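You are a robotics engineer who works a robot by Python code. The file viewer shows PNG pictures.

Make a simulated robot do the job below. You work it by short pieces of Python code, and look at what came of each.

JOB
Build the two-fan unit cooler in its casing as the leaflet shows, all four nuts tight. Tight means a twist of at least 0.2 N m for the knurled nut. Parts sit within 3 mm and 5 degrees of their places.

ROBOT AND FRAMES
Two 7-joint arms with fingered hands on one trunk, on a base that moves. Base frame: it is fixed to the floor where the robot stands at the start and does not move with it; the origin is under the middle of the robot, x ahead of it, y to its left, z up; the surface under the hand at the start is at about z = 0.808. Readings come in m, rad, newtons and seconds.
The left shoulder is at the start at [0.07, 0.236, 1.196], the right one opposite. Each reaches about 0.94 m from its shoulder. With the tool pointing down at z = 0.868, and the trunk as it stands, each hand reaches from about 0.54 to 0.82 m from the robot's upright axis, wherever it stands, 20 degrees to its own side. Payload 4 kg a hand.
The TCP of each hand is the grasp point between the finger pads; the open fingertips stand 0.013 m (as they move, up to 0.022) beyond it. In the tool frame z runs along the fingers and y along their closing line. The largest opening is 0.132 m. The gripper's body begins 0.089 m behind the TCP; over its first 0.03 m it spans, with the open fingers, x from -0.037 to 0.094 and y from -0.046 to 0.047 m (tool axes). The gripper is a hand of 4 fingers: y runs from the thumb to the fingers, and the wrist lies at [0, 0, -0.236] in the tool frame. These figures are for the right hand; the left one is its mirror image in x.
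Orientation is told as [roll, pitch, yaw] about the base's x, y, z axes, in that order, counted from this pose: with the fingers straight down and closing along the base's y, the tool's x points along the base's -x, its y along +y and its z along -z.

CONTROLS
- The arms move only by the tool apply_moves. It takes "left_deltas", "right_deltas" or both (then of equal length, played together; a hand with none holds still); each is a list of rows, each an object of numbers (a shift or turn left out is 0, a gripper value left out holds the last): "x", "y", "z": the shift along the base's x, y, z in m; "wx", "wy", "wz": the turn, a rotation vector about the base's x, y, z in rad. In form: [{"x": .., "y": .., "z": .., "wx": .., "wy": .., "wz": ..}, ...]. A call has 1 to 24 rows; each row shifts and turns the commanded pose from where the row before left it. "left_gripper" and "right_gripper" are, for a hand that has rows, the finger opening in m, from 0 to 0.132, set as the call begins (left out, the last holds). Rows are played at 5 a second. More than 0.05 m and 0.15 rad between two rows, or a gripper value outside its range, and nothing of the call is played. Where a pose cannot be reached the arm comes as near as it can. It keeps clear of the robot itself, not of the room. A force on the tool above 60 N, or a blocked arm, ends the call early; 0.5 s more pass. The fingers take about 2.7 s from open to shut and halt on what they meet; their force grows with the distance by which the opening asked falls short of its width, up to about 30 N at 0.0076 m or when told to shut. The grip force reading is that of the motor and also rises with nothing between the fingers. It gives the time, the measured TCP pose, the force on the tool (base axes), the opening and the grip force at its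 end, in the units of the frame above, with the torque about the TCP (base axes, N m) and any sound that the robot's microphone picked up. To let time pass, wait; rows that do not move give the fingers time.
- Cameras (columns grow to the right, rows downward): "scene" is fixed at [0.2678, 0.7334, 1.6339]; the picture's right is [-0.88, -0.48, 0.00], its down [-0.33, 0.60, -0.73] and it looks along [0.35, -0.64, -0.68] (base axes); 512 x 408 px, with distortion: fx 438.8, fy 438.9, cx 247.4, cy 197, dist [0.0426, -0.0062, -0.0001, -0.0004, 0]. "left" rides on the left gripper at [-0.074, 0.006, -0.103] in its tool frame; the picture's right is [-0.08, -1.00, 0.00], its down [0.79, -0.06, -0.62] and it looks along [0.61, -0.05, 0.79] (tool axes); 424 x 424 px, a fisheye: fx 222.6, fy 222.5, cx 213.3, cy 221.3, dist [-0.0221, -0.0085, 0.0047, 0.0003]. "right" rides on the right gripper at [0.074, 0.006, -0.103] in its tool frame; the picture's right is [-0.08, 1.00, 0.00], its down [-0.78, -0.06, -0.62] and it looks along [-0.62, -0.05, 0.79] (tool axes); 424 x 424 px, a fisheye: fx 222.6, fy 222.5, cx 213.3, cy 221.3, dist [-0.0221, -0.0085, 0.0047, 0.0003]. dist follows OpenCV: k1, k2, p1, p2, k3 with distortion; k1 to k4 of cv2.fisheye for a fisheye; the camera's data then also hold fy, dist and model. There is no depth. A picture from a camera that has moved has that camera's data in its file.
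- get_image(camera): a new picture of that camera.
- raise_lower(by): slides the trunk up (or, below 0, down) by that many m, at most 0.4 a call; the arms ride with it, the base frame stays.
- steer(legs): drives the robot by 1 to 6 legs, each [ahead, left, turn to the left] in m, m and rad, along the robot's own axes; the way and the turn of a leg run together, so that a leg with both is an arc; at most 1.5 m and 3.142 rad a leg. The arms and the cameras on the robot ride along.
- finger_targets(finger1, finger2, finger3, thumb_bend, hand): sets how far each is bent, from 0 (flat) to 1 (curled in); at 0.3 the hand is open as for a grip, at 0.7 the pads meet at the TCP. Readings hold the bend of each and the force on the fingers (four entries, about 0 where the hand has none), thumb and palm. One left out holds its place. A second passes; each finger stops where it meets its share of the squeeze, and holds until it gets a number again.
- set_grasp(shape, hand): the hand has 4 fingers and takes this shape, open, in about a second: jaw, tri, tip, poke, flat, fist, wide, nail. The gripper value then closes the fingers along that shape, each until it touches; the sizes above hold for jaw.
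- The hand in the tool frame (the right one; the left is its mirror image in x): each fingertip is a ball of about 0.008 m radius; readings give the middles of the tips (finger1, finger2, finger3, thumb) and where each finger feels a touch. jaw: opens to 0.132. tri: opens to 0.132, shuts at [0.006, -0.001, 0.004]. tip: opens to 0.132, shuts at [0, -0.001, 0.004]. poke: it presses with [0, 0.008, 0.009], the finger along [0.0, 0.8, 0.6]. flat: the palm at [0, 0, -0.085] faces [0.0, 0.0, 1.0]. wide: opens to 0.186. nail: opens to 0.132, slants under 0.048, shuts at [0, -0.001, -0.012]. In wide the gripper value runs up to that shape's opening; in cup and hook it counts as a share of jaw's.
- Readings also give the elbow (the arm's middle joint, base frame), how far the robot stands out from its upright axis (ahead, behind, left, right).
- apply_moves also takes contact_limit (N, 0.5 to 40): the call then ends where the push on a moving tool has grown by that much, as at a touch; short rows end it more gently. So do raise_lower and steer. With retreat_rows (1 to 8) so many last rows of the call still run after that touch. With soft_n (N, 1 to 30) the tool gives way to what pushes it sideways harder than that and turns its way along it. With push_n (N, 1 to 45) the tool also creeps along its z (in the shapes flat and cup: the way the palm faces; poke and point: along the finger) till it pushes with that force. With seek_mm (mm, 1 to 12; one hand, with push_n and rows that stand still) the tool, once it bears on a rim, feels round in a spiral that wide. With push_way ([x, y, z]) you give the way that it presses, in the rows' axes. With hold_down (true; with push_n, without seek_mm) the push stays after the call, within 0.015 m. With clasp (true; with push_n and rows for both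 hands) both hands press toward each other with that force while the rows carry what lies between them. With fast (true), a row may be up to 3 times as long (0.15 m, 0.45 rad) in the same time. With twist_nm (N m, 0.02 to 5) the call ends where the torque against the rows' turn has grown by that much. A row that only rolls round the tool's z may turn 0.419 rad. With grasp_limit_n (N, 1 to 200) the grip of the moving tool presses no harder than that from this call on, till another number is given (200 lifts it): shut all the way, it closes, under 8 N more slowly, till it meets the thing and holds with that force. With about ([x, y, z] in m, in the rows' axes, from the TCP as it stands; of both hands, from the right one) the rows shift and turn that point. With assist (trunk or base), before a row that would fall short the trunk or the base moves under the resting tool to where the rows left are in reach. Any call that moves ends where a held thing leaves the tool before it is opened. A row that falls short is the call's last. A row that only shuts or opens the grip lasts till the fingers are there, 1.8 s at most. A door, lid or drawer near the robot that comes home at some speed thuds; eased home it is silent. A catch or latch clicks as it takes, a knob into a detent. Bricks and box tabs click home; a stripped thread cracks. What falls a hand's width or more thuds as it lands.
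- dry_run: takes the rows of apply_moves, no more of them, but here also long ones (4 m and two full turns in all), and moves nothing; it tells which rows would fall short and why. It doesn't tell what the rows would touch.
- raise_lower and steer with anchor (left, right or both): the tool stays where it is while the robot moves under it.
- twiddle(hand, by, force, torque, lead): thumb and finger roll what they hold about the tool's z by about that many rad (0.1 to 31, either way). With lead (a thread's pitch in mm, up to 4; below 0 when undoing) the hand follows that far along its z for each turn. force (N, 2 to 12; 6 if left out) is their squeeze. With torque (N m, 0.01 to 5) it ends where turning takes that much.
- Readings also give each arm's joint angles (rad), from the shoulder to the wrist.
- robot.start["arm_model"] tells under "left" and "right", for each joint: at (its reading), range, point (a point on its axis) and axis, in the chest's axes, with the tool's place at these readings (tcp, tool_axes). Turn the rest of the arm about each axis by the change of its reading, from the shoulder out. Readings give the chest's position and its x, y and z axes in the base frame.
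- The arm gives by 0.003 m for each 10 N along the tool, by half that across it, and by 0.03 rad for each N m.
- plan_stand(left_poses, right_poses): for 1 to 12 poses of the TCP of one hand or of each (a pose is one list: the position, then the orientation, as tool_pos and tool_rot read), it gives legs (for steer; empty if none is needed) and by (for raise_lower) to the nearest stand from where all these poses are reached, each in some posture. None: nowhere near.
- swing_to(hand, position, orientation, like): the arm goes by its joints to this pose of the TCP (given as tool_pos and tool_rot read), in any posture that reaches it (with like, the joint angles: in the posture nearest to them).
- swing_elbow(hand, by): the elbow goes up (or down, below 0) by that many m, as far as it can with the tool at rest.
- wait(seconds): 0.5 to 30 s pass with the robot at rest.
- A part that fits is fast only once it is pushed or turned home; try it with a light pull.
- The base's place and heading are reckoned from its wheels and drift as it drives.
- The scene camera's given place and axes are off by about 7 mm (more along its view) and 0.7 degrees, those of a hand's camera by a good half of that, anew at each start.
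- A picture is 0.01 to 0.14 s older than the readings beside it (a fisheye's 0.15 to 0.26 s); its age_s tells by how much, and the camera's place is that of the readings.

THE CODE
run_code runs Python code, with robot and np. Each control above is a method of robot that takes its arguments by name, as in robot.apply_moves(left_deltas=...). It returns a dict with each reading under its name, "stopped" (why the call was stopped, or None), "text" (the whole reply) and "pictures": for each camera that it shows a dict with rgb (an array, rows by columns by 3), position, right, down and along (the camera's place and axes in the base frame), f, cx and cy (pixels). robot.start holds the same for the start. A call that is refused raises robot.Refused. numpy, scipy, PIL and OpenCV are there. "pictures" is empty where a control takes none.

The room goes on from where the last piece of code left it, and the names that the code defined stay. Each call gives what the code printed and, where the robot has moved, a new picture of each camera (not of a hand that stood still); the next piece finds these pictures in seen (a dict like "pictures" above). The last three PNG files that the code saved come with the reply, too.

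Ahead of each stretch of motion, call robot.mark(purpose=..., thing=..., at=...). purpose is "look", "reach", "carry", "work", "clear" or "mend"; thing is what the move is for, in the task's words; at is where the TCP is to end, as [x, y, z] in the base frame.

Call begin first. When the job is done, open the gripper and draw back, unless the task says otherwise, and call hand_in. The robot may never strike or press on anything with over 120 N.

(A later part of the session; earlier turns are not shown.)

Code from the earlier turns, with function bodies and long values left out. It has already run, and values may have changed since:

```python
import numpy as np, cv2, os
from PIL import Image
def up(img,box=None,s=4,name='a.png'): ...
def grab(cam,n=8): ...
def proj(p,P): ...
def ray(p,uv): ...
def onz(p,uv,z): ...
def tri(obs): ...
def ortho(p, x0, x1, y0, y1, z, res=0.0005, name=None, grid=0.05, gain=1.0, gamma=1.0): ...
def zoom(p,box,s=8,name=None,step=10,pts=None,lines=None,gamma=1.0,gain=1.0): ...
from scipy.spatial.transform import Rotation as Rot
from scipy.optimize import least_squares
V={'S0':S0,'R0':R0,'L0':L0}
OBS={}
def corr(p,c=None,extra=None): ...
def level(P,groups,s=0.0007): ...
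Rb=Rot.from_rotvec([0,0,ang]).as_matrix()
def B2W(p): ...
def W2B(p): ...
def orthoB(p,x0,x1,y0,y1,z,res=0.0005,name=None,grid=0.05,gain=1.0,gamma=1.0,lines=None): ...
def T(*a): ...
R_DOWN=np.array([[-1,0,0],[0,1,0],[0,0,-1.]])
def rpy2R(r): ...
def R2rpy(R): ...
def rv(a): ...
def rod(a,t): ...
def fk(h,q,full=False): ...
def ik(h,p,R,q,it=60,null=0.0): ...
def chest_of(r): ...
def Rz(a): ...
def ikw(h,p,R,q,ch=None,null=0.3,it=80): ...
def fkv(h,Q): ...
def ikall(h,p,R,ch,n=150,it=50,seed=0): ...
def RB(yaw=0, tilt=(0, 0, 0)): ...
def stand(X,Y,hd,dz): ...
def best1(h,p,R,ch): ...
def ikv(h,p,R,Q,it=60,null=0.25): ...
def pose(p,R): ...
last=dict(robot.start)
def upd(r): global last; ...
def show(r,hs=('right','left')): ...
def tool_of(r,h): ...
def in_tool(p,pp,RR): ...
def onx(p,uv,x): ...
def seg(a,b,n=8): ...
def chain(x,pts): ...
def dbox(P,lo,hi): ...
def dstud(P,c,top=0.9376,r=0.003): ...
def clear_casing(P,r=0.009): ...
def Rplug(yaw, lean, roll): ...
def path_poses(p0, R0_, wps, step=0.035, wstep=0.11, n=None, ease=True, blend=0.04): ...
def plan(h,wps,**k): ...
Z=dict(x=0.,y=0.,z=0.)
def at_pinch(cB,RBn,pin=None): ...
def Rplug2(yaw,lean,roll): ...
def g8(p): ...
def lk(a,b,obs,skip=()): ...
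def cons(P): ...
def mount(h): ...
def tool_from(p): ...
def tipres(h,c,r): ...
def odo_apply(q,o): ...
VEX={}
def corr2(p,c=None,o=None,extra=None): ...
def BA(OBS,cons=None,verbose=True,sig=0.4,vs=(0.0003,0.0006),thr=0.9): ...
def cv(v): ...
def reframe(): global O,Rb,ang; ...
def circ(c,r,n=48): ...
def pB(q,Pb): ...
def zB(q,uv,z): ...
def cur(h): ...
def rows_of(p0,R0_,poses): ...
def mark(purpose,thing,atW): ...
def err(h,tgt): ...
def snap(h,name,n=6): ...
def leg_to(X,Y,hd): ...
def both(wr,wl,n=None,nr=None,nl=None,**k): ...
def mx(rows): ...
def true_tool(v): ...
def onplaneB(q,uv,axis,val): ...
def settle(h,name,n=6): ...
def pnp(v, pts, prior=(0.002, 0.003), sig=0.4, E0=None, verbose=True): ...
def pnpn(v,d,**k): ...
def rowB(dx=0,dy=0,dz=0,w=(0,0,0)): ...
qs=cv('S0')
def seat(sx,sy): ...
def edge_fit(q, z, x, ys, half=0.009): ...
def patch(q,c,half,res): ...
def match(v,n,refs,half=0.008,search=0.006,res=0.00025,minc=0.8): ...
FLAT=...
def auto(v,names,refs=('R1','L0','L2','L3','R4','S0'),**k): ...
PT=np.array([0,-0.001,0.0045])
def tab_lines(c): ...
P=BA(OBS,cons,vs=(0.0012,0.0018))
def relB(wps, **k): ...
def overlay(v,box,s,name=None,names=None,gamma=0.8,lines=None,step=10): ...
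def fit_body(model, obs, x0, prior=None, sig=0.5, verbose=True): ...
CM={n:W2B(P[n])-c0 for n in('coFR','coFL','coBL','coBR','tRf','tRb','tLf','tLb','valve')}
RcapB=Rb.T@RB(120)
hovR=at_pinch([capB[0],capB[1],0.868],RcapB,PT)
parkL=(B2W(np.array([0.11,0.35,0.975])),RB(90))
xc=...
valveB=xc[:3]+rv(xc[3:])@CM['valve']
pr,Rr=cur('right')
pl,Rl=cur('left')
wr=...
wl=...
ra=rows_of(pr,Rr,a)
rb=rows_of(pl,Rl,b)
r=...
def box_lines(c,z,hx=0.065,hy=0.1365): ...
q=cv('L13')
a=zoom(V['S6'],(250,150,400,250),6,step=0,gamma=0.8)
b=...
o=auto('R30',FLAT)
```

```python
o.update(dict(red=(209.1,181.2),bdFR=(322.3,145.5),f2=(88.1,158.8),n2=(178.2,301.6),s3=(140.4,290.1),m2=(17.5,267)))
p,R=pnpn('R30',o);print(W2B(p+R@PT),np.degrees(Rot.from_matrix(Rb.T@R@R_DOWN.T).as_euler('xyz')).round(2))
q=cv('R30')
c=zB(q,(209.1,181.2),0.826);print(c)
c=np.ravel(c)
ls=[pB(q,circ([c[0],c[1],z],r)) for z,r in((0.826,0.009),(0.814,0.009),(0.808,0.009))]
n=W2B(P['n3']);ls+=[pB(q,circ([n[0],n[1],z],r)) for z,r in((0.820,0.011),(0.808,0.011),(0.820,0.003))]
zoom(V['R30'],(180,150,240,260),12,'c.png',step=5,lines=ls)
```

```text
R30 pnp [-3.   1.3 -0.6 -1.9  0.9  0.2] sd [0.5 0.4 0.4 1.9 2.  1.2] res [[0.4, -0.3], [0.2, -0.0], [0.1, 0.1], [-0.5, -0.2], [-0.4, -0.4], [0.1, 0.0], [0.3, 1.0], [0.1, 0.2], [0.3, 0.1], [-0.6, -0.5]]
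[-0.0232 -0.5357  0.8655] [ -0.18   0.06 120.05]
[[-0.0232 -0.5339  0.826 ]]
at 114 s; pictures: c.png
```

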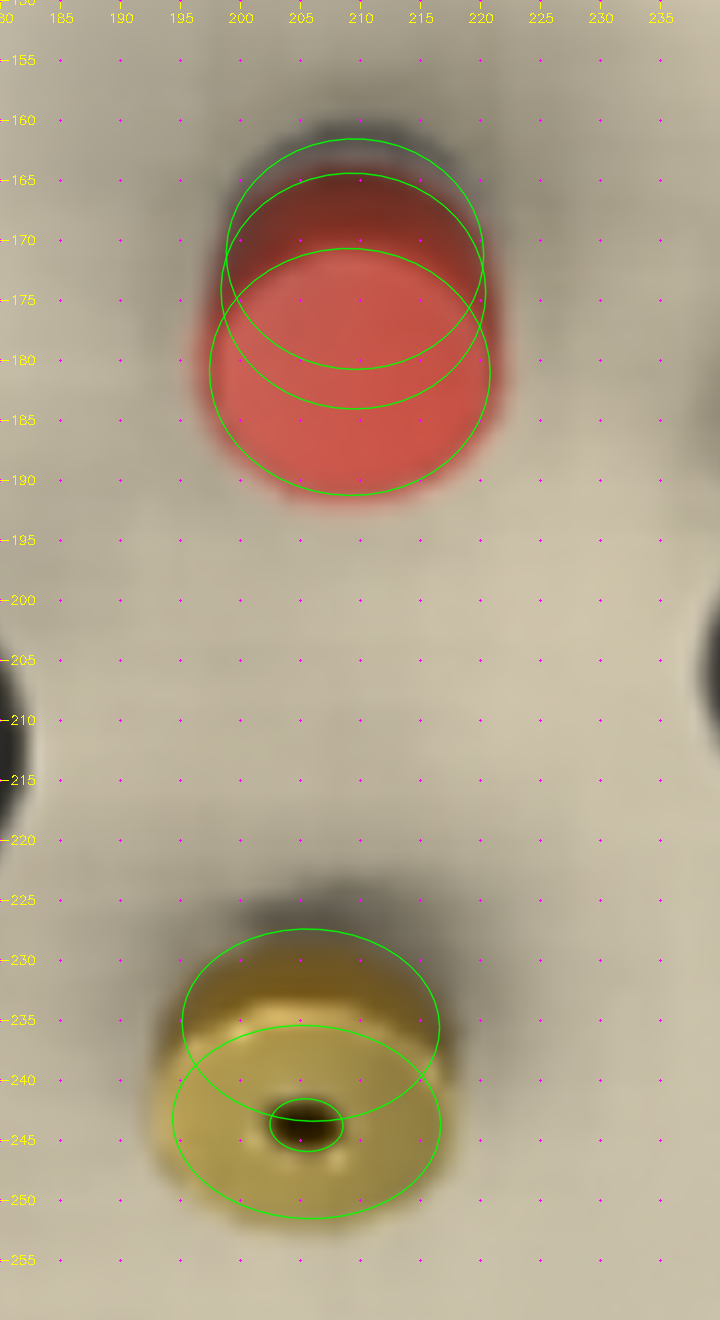

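```python
capB=np.array([-0.0231,-0.5340,0.826])
g=at_pinch([capB[0],capB[1],0.8222],RcapB,PT)
p,R=true_tool('R30');rows=rows_of(p,R,path_poses(p,R,[g],n=4))
mark('reach','red cap',g[0])
r=upd(robot.apply_moves(right_deltas=rows,right_gripper=0.029));show(r,('right',))
settle('right','R31');VEX['R31']=VEX['R30'].copy()
o=auto('R31',['n1','n2','n3','n4','bdFR','bsFR','m2','f2','red'],refs=('R30',));print(o)
p,R=pnpn('R31',o,E0=VEX['R30']);print(W2B(p+R@PT),last['right_fingertips'])
overlay('R31',(60,100,380,330),5,'a.png')
```

```text
t 116.0 stopped: None
  right B [-0.0207 -0.5317  0.8281] rpyB [ -0.04  -0.17 120.07] F [0.0, -0.2, 0.2] T [-0.03, 0.0, -0.01] open 0.0272 gf 0.0
     q [1.784, 1.539, -2.25, 1.656, -1.101, -0.028, -1.885] bend [0.0, 0.62, 0.02, 0.62] ff [0.1, 0.1, 0.0, 0.0, 0.0, 0.0]
  | right joints allow a turn about the tool's z of: [4.887, -1.047]
{}
Traceback (most recent call last):
  File "code46", line 11, in pnpn
    def pnpn(v,d,**k): return pnp(v,[(P[n],u) for n,u in d.items()],**k)
                              ~~~^^^^^^^^^^^^^^^^^^^^^^^^^^^^^^^^^^^^^^^
  File "code46", line 7, in pnp
    s=least_squares(f,E0,x_scale=0.001,loss='soft_l1',f_scale=2.0);VEX[v]=s.x
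  File "code46", line 6, in <lambda>
    f=lambda e:np.concatenate([((proj(corr2(p_,extra=e),X)-uv)/sig).ravel(),(e-E0)/pr])
                                 ~~~~^^^^^^^^^^^^^^^^^^^^^
  File "code2", line 14, in proj
    d=P-np.asarray(p['position'])
      ~^~~~~~~~~~~~~~~~~~~~~~~~~~
ValueError: operands could not be broadcast together with shapes (1,0) (3,)
at 117 s; pictures: scene, right
```

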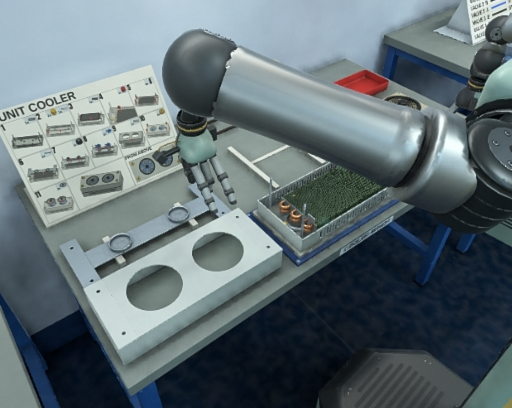

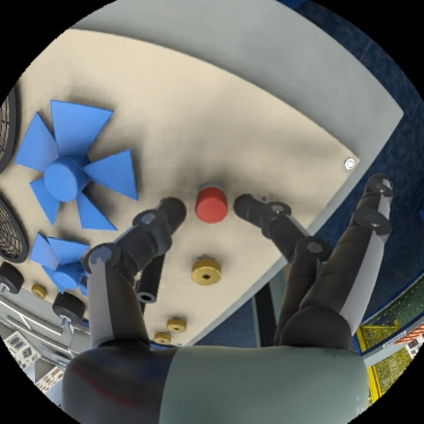

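```python
def pnpn(v,d,**k):
    OBS[v]=dict(d);return pnp(v,[(P[n],u) for n,u in d.items()],**k)
OBS['R30']=dict(red=(209.1,181.2),bdFR=(322.3,145.5),f2=(88.1,158.8),n2=(178.2,301.6),s3=(140.4,290.1),m2=(17.5,267),n3=(205.4,243.75),n1=(164.5,317.5),n4=(49.1,273.3))
def tp(v,pin=None):
    p,R=true_tool(v);pin=PT if pin is None else pin
    print(v,'pinch B',W2B(p+R@pin).round(4),'rpy',np.degrees(Rot.from_matrix(Rb.T@R@R_DOWN.T).as_euler('xyz')).round(2));return p,R
o=auto('R31',['n1','n2','n3','n4','bdFR','m2','f2','red'],refs=('R30',),half=0.014);print(o)
pnpn('R31',o,E0=VEX['R30']);tp('R31');print(last['right_fingertips'])
overlay('R31',(30,120,380,350),5,'a.png')
```

```text
{'n1': (np.float64(162.16687257802175), np.float64(340.66133460770766)), 'n2': (np.float64(176.20332110149297), np.float64(328.1734972688745)), 'n3': (np.float64(206.0629344474445), np.float64(276.4020490484643)), 'n4': (np.float64(37.874155975163575), np.float64(294.4258651640794)), 'bdFR': (np.float64(349.0373131791961), np.float64(163.2841172199142)), 'f2': (np.float64(60.12454666715618), np.float64(181.81279538937565)), 'red': (np.float64(210.18742258993686), np.float64(209.8842555089938))}
R31 pnp [-3.1  0.3 -0.9 -1.  -0.3  0.2] sd [0.4 0.3 0.4 1.9 2.1 1.4] res [[-0.0, 0.2], [0.0, 0.2], [-0.0, -0.1], [-0.7, -0.5], [0.1, -0.3], [0.4, 1.0], [-0.1, -0.2]]
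R31 pinch B [-0.0229 -0.5324  0.8227] rpy [ -0.05  -0.11 120.09]
[[0.0233, 0.1043, -0.012], [0.0002, 0.0227, 0.0048], [-0.0231, 0.1008, -0.0104], [0.0003, -0.0239, 0.0042]]
at 117 s; pictures: a.png
```

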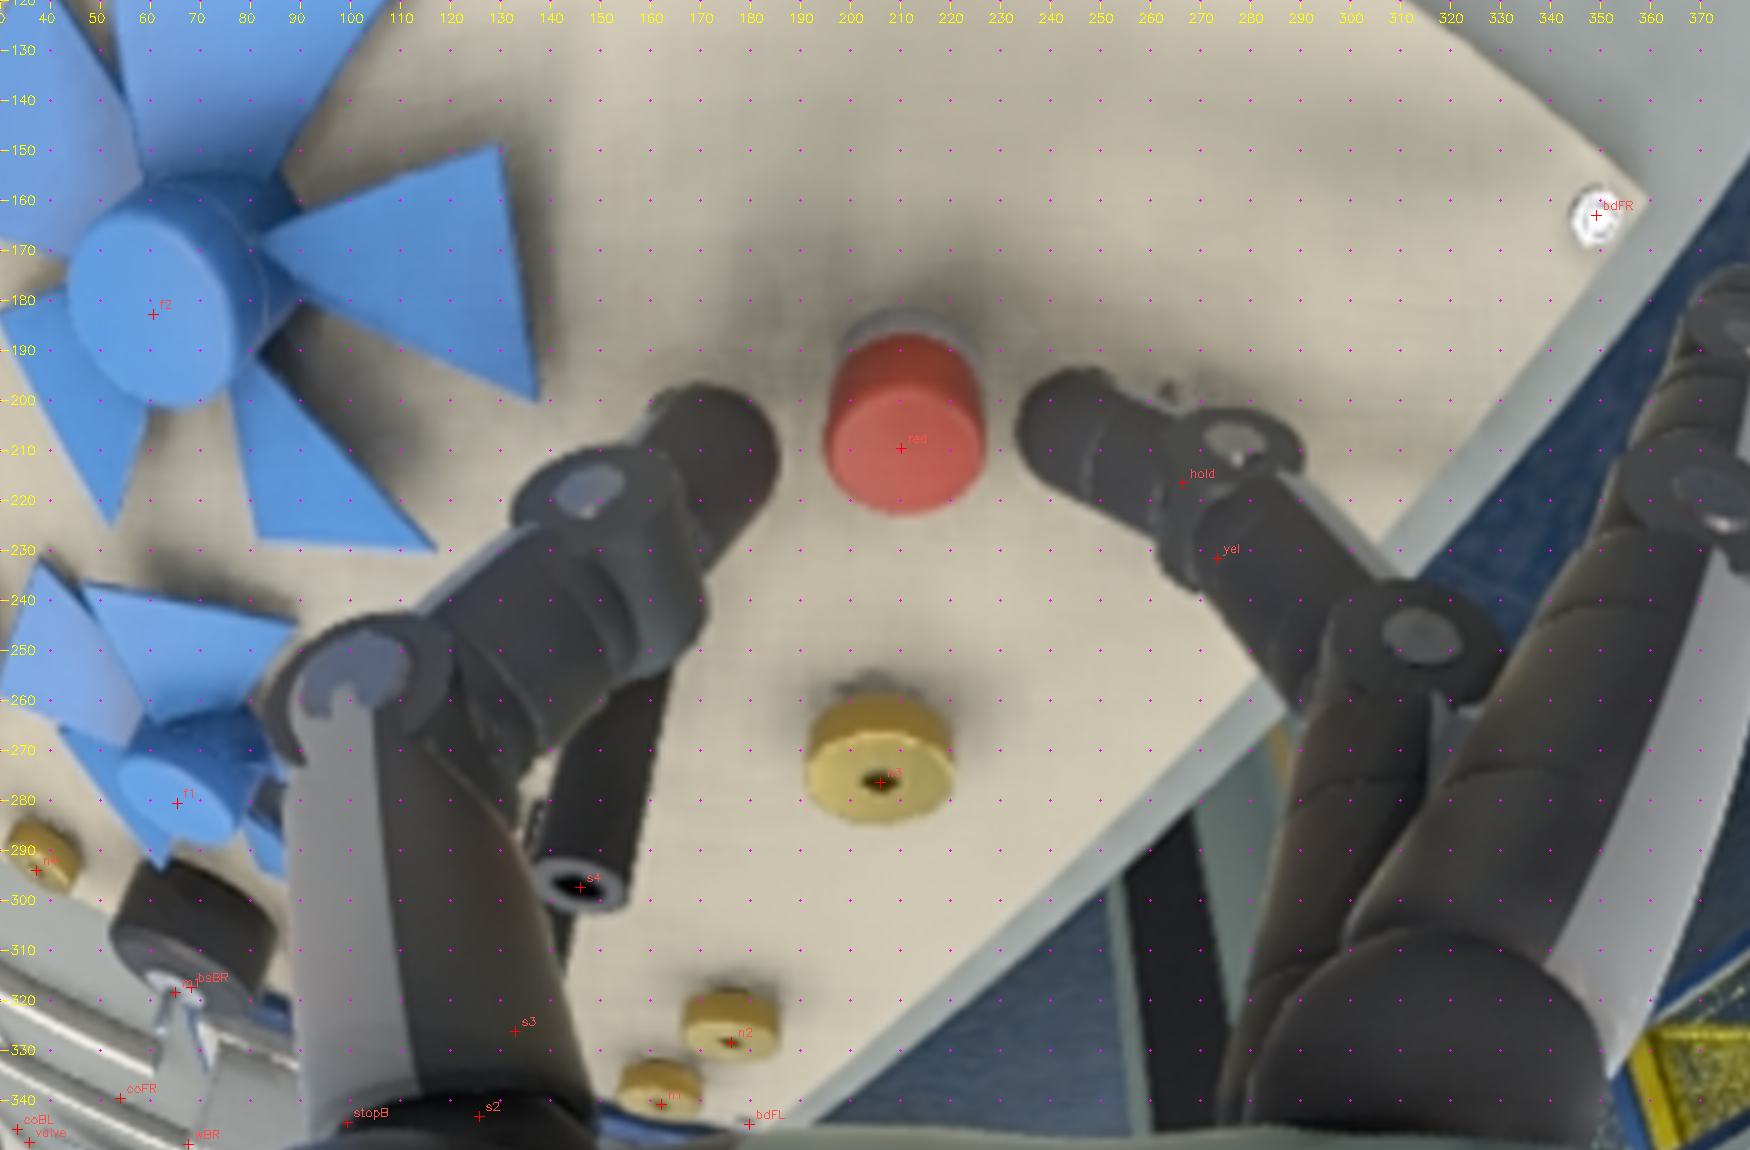

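```python
r=upd(robot.apply_moves(right_deltas=[rowB(-0.0002,-0.0016,-0.0004),Z,Z,Z,Z],right_gripper=0.0,grasp_limit_n=12));show(r,('right',))
snap('right','R32');VEX['R32']=VEX['R31'].copy()
o=auto('R32',['n1','n2','n3','n4','bdFR','f2','red'],refs=('R31',),half=0.014);print(o)
pnpn('R32',o,E0=VEX['R31']);tp('R32');print(last['right_fingertips'])
overlay('R32',(150,160,280,260),8,'a.png')
```

```text
t 118.0 stopped: None
  right B [-0.0209 -0.534   0.8272] rpyB [ -0.19  -0.19 120.04] F [1.3, 0.8, 0.8] T [-0.02, -0.01, -0.02] open 0.0133 gf 12.0
     q [1.782, 1.539, -2.25, 1.649, -1.1, -0.026, -1.888] bend [0.1, 0.65, 0.13, 0.66] ff [0.0, 11.4, 0.0, 0.0, 11.4, 0.0]
  | left_mean force: [-0.08, 0.01, 0.04] | right_mean force: [-0.05, 0.05, -0.02] | right_touch: [-, [0.0, 0.0096, 0.0047], -, [-0.0006, -0.0083, 0.0036]] | right joints allow a turn about the tool's z of: [4.887, -1.047]
{'n1': (np.float64(162.208300375415), np.float64(341.28653827240714)), 'n2': (np.float64(175.92457903191135), np.float64(328.9024391186592)), 'n3': (np.float64(205.80404135181814), np.float64(278.06328650973)), 'n4': (np.float64(38.263234714926966), np.float64(295.26511611872417)), 'bdFR': (np.float64(348.14470365115835), np.float64(165.37217326502545)), 'f2': (np.float64(60.3166513955959), np.float64(184.49680257101343))}
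R32 pnp [-2.7  0.8 -0.2 -2.   0.1 -0.5] sd [0.5 0.3 0.4 1.9 2.3 1.5] res [[-0.0, 0.1], [0.2, 0.2], [-0.3, -0.3], [-0.5, -0.7], [0.2, -0.2], [0.3, 0.8]]
R32 pinch B [-0.0227 -0.5341  0.8224] rpy [ -0.18  -0.08 120.01]
[[0.0229, 0.0934, -0.0043], [0.0001, 0.0158, 0.0052], [-0.0232, 0.0916, -0.0033], [-0.0002, -0.0166, 0.0023]]
at 118 s; pictures: scene, right, a.png
```

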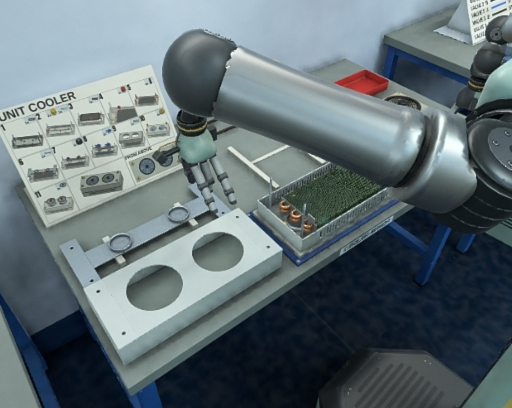

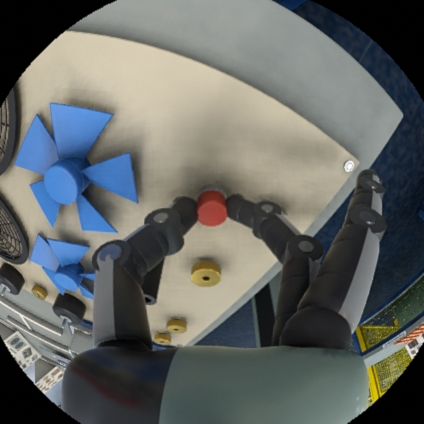

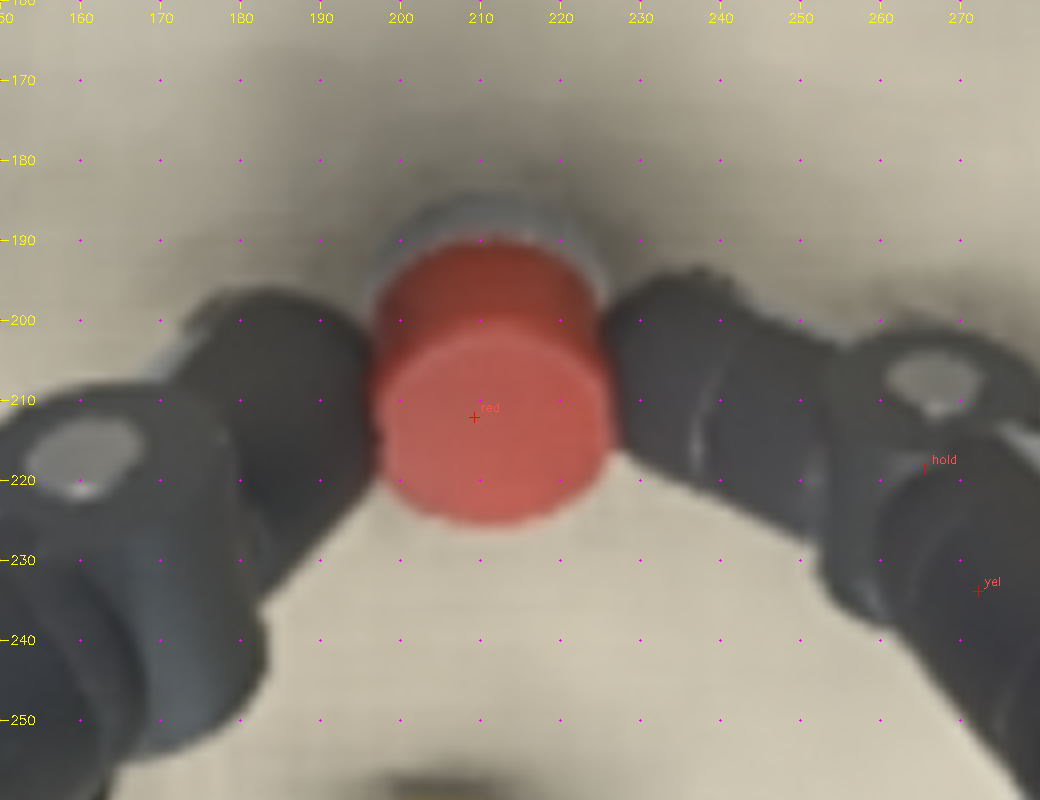

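```python
valveB=np.array([0.0452,0.1106,0.858])
hv=at_pinch([valveB[0],valveB[1],0.881],RcapB,PT)
p,R=cur('right')
wr=[(p+[0,0,0.06],R),(B2W(np.array([0.01,-0.36,0.955])),R),(B2W(np.array([0.04,-0.24,0.98])),R),(B2W(np.array([0.05,-0.07,0.98])),R),(B2W(np.array([0.047,0.085,0.93])),R),hv]
ps=path_poses(p,R,wr,n=23,step=0.04,blend=0.03);rows=[rowB(0,0,0.008)]+rows_of(p+[0,0,0.008],R,ps)
print(mx(rows));print(np.array([W2B(a) for a,b in ps]).round(3))
d=robot.dry_run(right_deltas=rows)['text'];print(d)
if d.startswith('every row'):
    mark('carry','red cap',hv[0])
    r=upd(robot.apply_moves(right_deltas=rows));show(r,('right',))
    settle('right','R33');snap('left','L14');snap('scene','S7');VEX['R33']=np.zeros(6)
    overlay('R33',(0,0,424,424),3.5,'a.png',step=20,names=[n for n in P if n[:2] in('bs','st','wB','wF','ch','cc','bh','bd')])
```

```text
(24, np.float64(0.0348), np.float64(0.003))
[[-0.021 -0.534  0.848]
 [-0.02  -0.529  0.879]
 [-0.016 -0.506  0.898]
 [-0.01  -0.474  0.911]
 [-0.005 -0.442  0.923]
 [ 0.001 -0.41   0.935]
 [ 0.007 -0.378  0.948]
 [ 0.014 -0.346  0.958]
 [ 0.022 -0.313  0.965]
 [ 0.03  -0.28   0.972]
 [ 0.037 -0.246  0.978]
 [ 0.042 -0.212  0.98 ]
 [ 0.044 -0.177  0.98 ]
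 [ 0.046 -0.143  0.98 ]
 [ 0.048 -0.108  0.98 ]
 [ 0.049 -0.074  0.978]
 [ 0.049 -0.04   0.97 ]
 [ 0.049 -0.007  0.96 ]
 [ 0.048  0.026  0.949]
 [ 0.047  0.059  0.938]
 [ 0.046  0.087  0.921]
 [ 0.045  0.102  0.899]
 [ 0.044  0.11   0.886]]
every row is in reach
right fingertips at the last pose, as now bent (base frame): [[0.478, -0.096, 0.89], [0.552, -0.065, 0.881], [0.476, -0.05, 0.89], [0.584, -0.062, 0.883]]
t 123.9 stopped: None
  right B [0.047  0.1087 0.8852] rpyB [  0.27   0.06 120.04] F [-0.3, 0.2, -0.9] T [-0.01, 0.0, 0.0] open 0.0131 gf 11.9
     q [1.695, -0.019, -2.007, 1.482, -1.145, 0.162, -0.483] bend [0.16, 0.66, 0.26, 0.66] ff [0.0, 11.2, 0.0, 0.0, 11.3, 0.1]
  | right_touch: [-, [-0.0001, 0.0104, 0.0052], -, [-0.0005, -0.0084, 0.004]] | right joints allow a turn about the tool's z of: [3.665, -2.793]
at 124 s; pictures: scene, right, a.png
```

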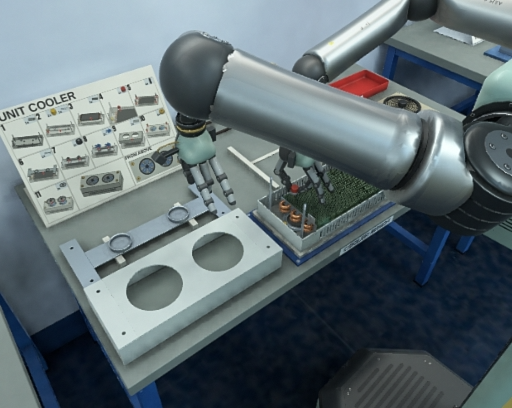

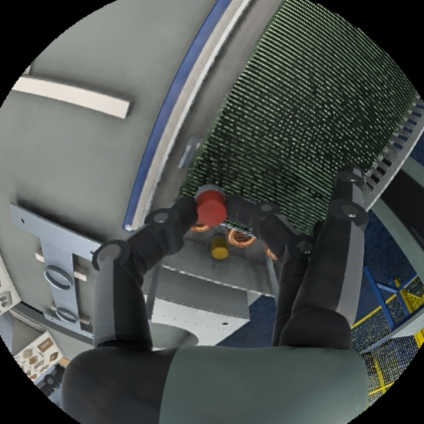

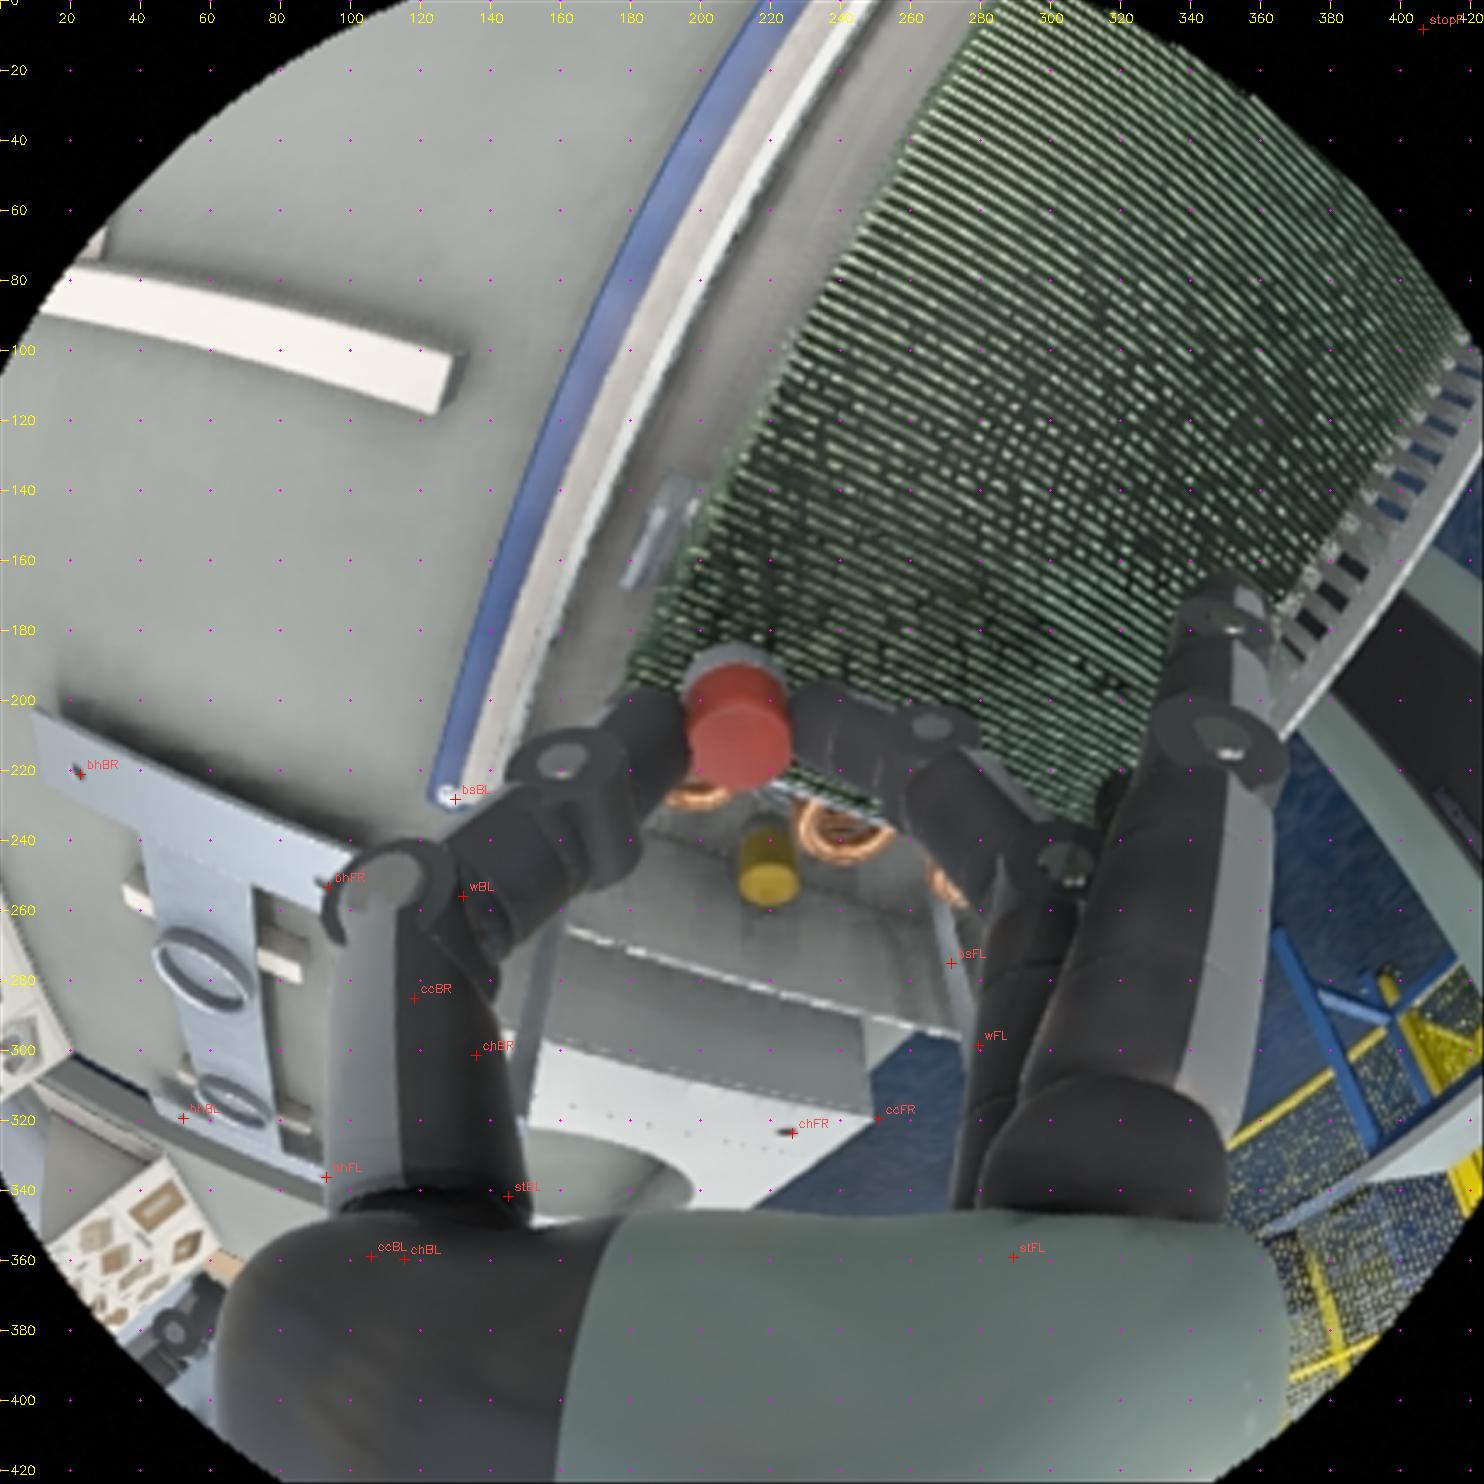

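```python
a=zoom(V['R33'],(175,165,255,270),10,step=5,gamma=0.8)
b=zoom(V['L14'],(125,245,205,350),10,step=5,gamma=0.8)
Image.fromarray(np.hstack([a,b])).save('a.png')
a=zoom(V['S7'],(275,170,320,215),20,step=5,gamma=0.8);b=zoom(V['S6'],(275,170,320,215),20,step=5,gamma=0.8)
Image.fromarray(np.hstack([a,b])).save('b.png')
a=np.hstack([zoom(V['R33'],bx,10,step=5,gamma=0.9) for bx in((5,195,45,235),(110,210,150,250),(205,305,245,345),(235,300,275,340))])
b=np.hstack([zoom(V['R33'],bx,10,step=5,gamma=0.9) for bx in((75,235,115,275),(35,300,75,340),(170,130,210,170),(250,260,290,300))])
Image.fromarray(np.vstack([a,b])).save('c.png')
```

```text
at 124 s; pictures: a.png, b.png, c.png
```

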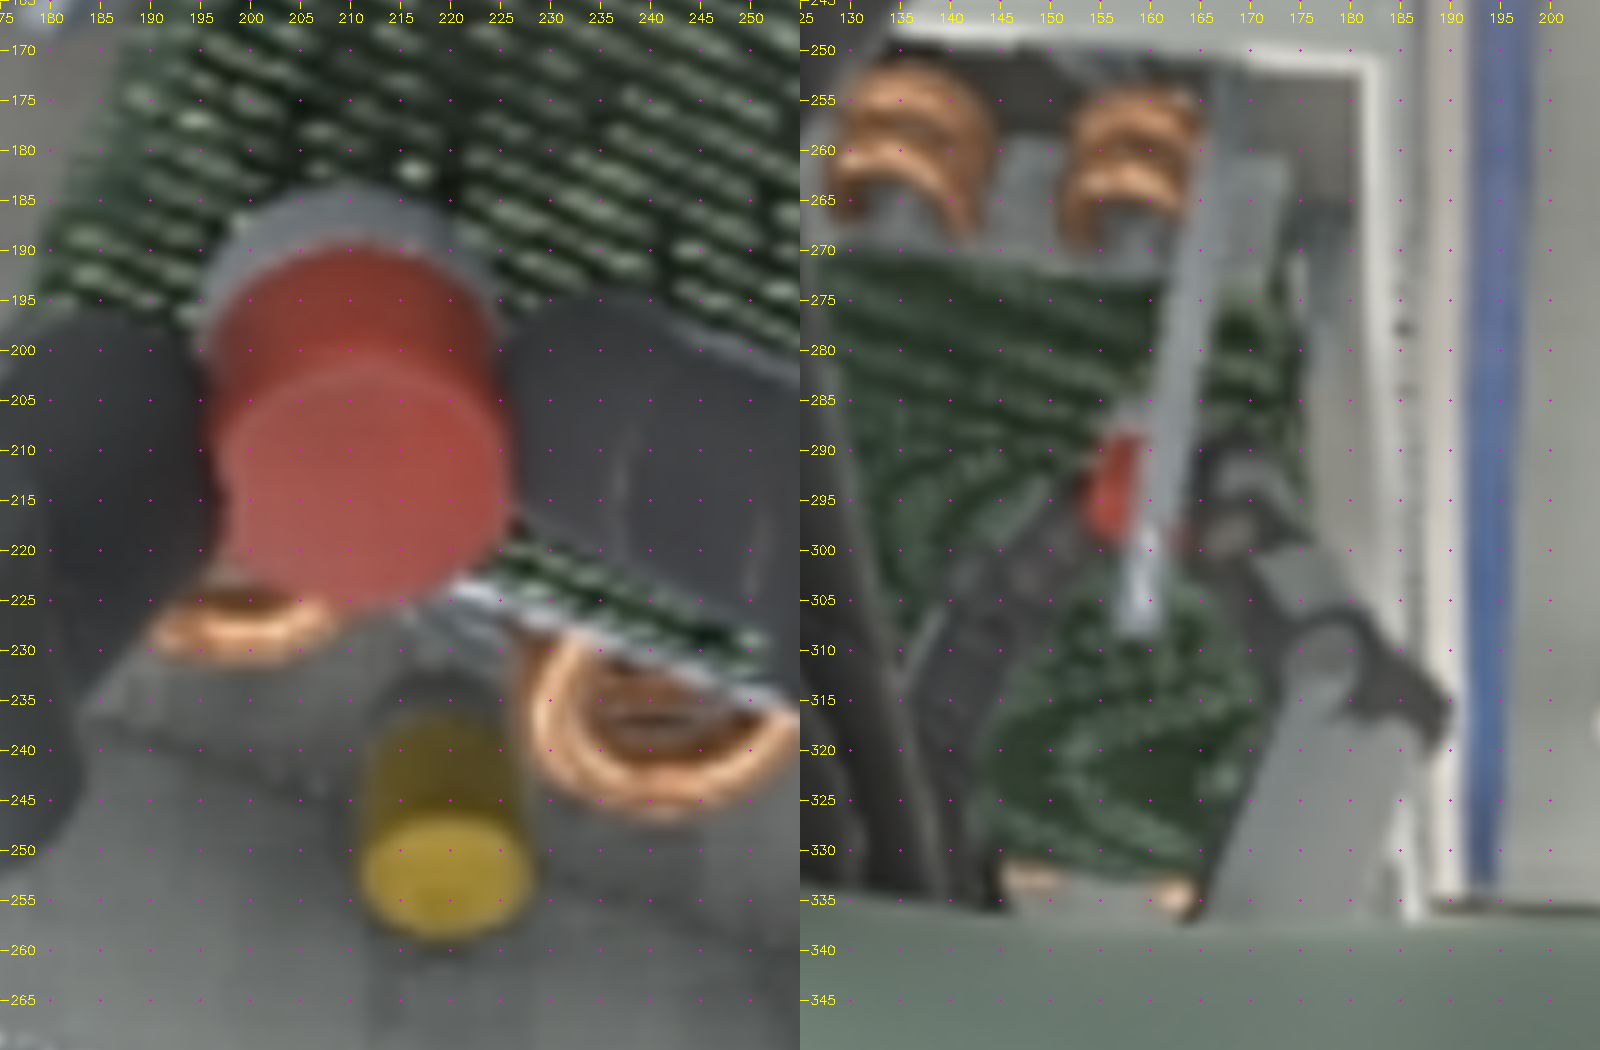

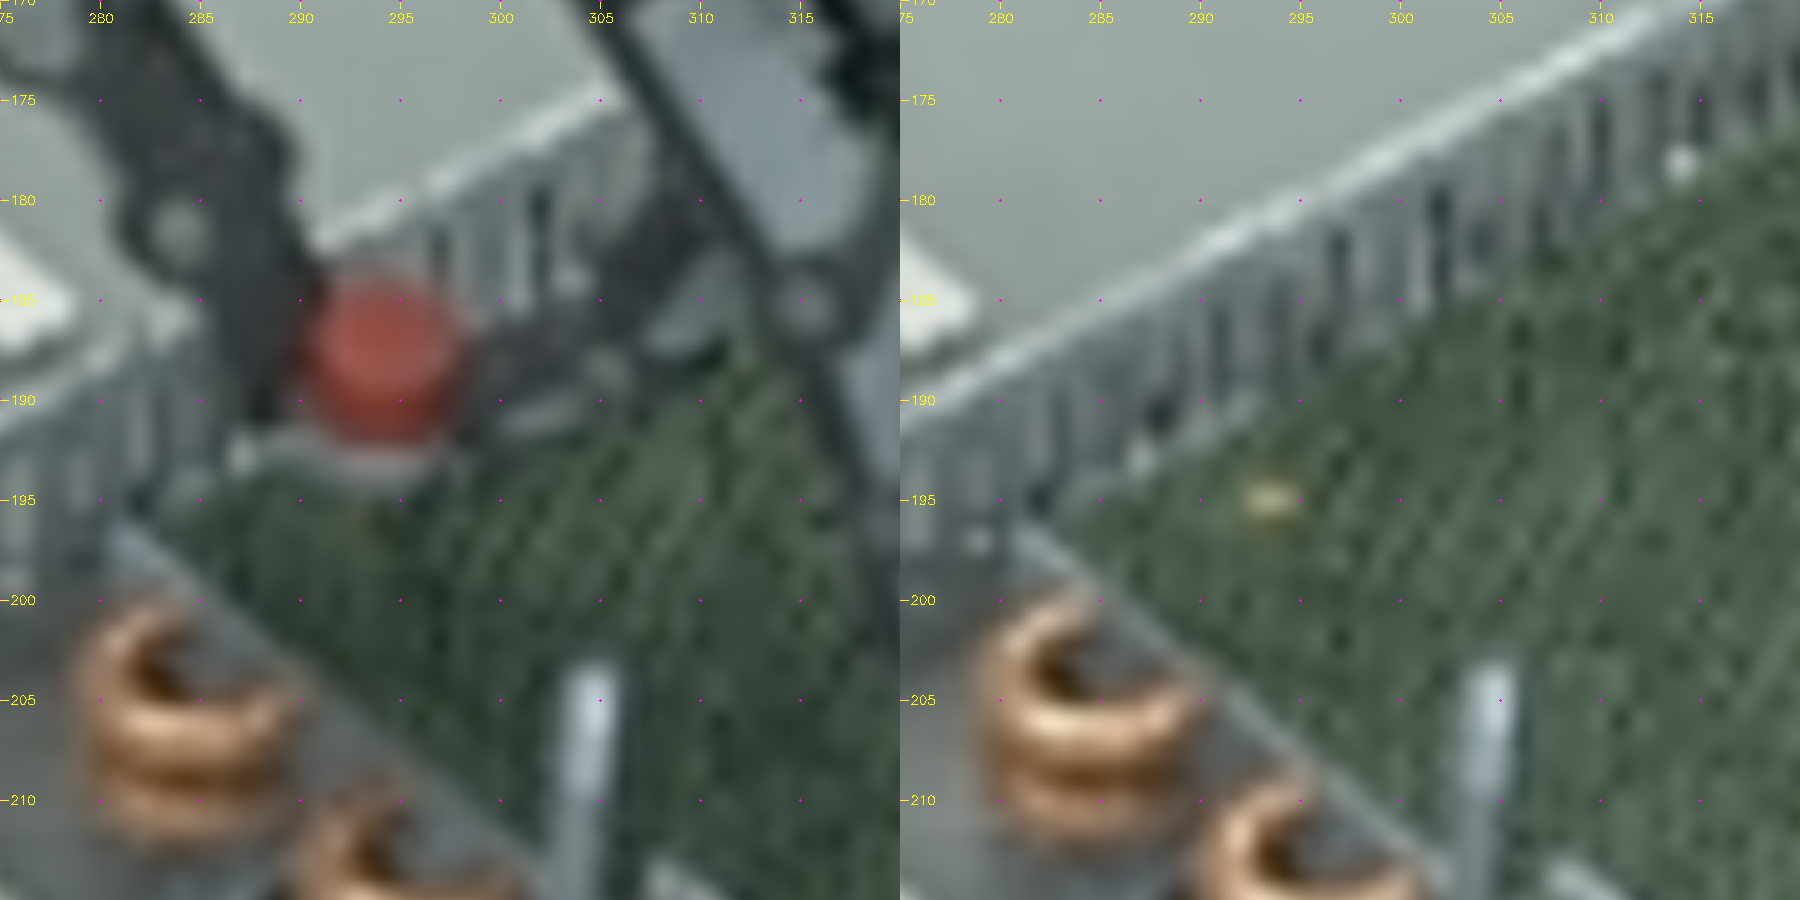

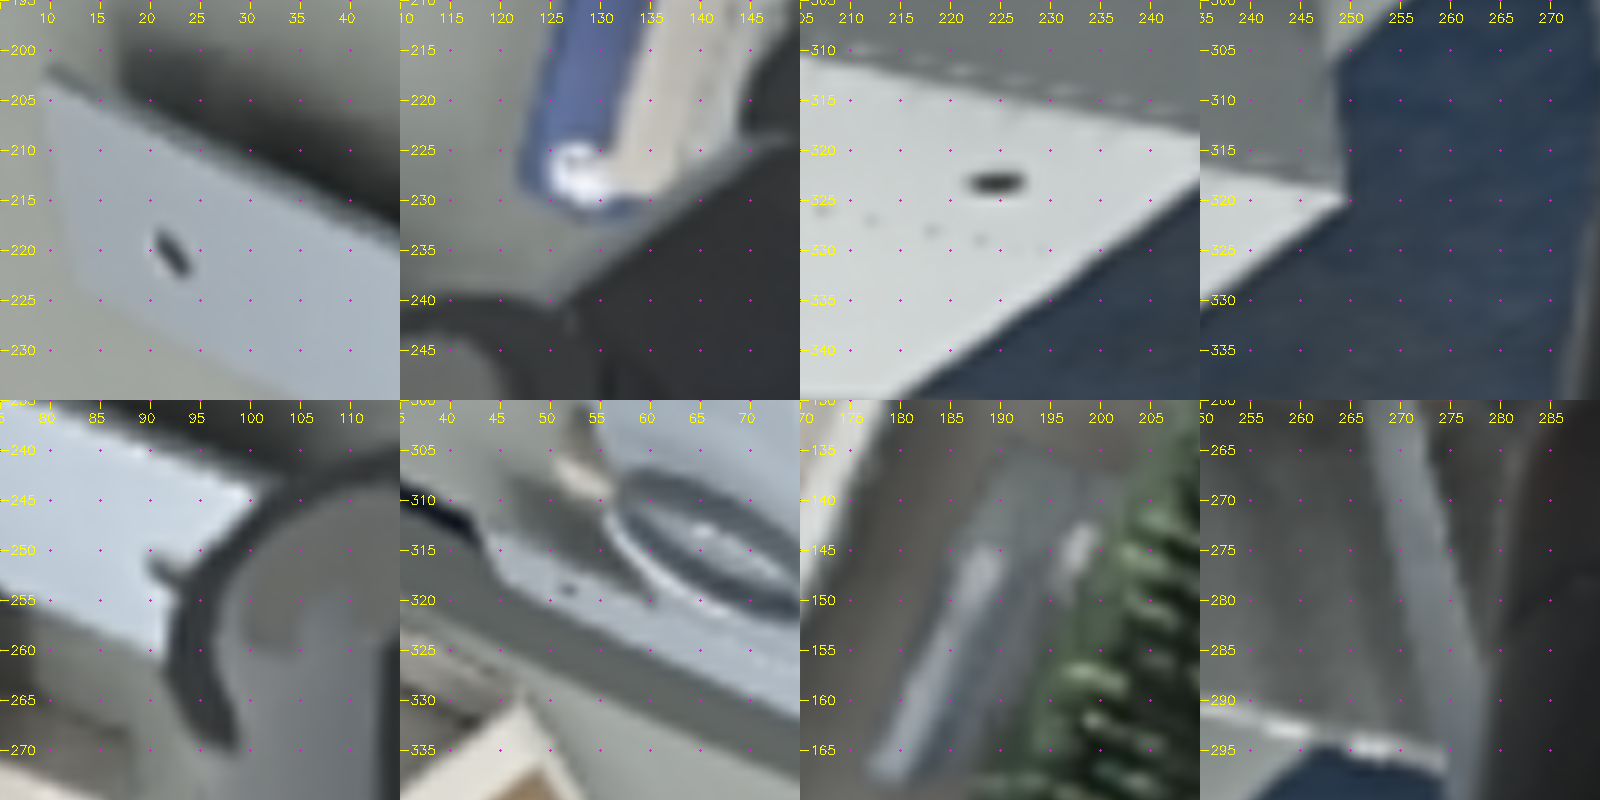

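```python
from scipy.ndimage import map_coordinates,gaussian_filter1d
def measure_edges(img,uv,nrm,half=2.5,w=None):
    t=np.arange(-half-1,half+1.01,0.125);tan=np.stack([-nrm[:,1],nrm[:,0]],1)
    prof=0
    for o in(-0.7,0,0.7):
        pts=uv[:,None,:]+t[None,:,None]*nrm[:,None,:]+o*tan[:,None,:]
        prof=prof+np.stack([map_coordinates(img[...,c],[pts[...,1],pts[...,0]],order=3,mode='nearest') for c in range(3)],-1)/3
    g=gaussian_filter1d(prof,3,axis=1,order=1)*8
    g=np.linalg.norm(g,axis=2) if w is None else (np.abs(g@np.asarray(w[0])) if w[1]==0 else w[1]*(g@np.asarray(w[0])))
    ok=np.abs(t)<=half;g2=np.where(ok[None],g,-1e9);i=g2.argmax(1)
    good=(np.abs(t[i])<half-0.1)
    return t[i],g2.max(1)*good
def edgefit(curves,x0,prior,extra=None,iters=4,half=(3,2,1.5,1.5),thr=4,sig=0.6,verbose=True,name=None,box=None,s=8,gamma=0.8):
    # curves(x) -> list of (view, uv array along the curve[, weight spec]); x is refined so that they lie on picture edges
    x0=np.asarray(x0,float);x=x0.copy();prior=np.asarray(prior,float)
    for it in range(iters):
        C=curves(x);M=[]
        for c in C:
            v,uv=c[0],c[1];d=np.gradient(uv,axis=0);d/=np.linalg.norm(d,axis=1)[:,None]+1e-12;n=np.stack([d[:,1],-d[:,0]],1)
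            o,g=measure_edges(np.asarray(V[v]['rgb'],float),uv,n,half[min(it,len(half)-1)],c[2] if len(c)>2 else None)
            M.append((uv+o[:,None]*n,n,g>thr))
        def f(y):
            r=[(((c[1]-m[0])*m[1]).sum(1)/sig)[m[2]] for c,m in zip(curves(y),M)]+[(y-x0)/prior]
            if extra: r.append(np.ravel(extra(y)))
            return np.concatenate(r)
        S=least_squares(f,x,x_scale=prior,loss='soft_l1',f_scale=1.0);x=S.x
    sd=np.sqrt(np.diag(np.linalg.inv(S.jac.T@S.jac)))
    C=curves(x)
    if verbose:
        print('x',(x*1000).round(1),'sd',(sd*1000).round(1))
        print(' per curve (n,mean,rms)',[(int(m[2].sum()),round(float(np.mean(e)),2),round(float(np.sqrt(np.mean(e**2))),2)) for c,m in zip(C,M) for e in[(((c[1]-m[0])*m[1]).sum(1))[m[2]] if m[2].any() else np.zeros(1)]])
    if name:
        ims=[]
        for v,bx in box.items():
            im=zoom(V[v],bx,s,step=10,gamma=gamma,lines=[c[1] for c in C if c[0]==v])
            for c,m in zip(C,M):
                if c[0]==v:
                    for u in m[0][m[2]]: cv2.circle(im,(int(round((u[0]-bx[0])*s)),int(round((u[1]-bx[1])*s))),1,(255,255,0),-1)
            ims.append(im)
        H=max(i.shape[0] for i in ims);Image.fromarray(np.hstack([np.pad(i,((0,H-i.shape[0]),(0,0),(0,0))) for i in ims])).save(name)
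    return x
def arc(c,R,r,dz,a0,a1,n=16):
    t=np.radians(np.linspace(a0,a1,n));return np.asarray(c)+np.stack([r*np.cos(t),r*np.sin(t),np.full(n,dz)],1)@R.T
def camaz(q,c):
    d=W2B(q['position'])-np.asarray(c);return np.degrees(np.arctan2(d[1],d[0]))
P['plug']=B2W(np.array([0,0.1842,0.834]))
pnpn('R33',dict(bhBR=(22.3,220.4),bsBL=(128,227.4),chFR=(224.6,323.3),ccFR=(249.7,319.9),bhBL=(52,319),bhFR=(92,252.2)))
q=cv('R33');print('plug',zB(q,(219.6,252.8),0.834),pB(q,[0,0.1842,0.834]))
# add wall and base edges
def cam_curves(v,segs):
    def f(e):
        q=corr2(V[v],extra=e[:6]);return [(v,pB(q,s_)) for s_ in segs]
    return f
ls=[pB(q,l) for l in box_lines((0,0),0.8605,0.0845,0.2)+box_lines((0,0.0005),0.851)]
zoom(V['R33'],(100,0,424,330),4.5,'a.png',lines=ls,step=20,pts=pB(q,valveB))
tp('R33')
```

```text
R33 pnp [-2.5  1.   0.2 -0.4 -1.9 -0.1] sd [0.7 0.6 0.7 2.3 1.9 1.8] res [[-0.2, 0.1], [0.1, -0.0], [0.0, 0.1], [-0.0, -0.4], [-0.3, -0.2], [0.1, 0.3]]
plug [[-0.0009  0.184   0.834 ]] [[218.7258 252.6609]]
R33 pinch B [0.0454 0.1091 0.8807] rpy [  0.19   0.09 120.03]
at 124 s; pictures: a.png
```

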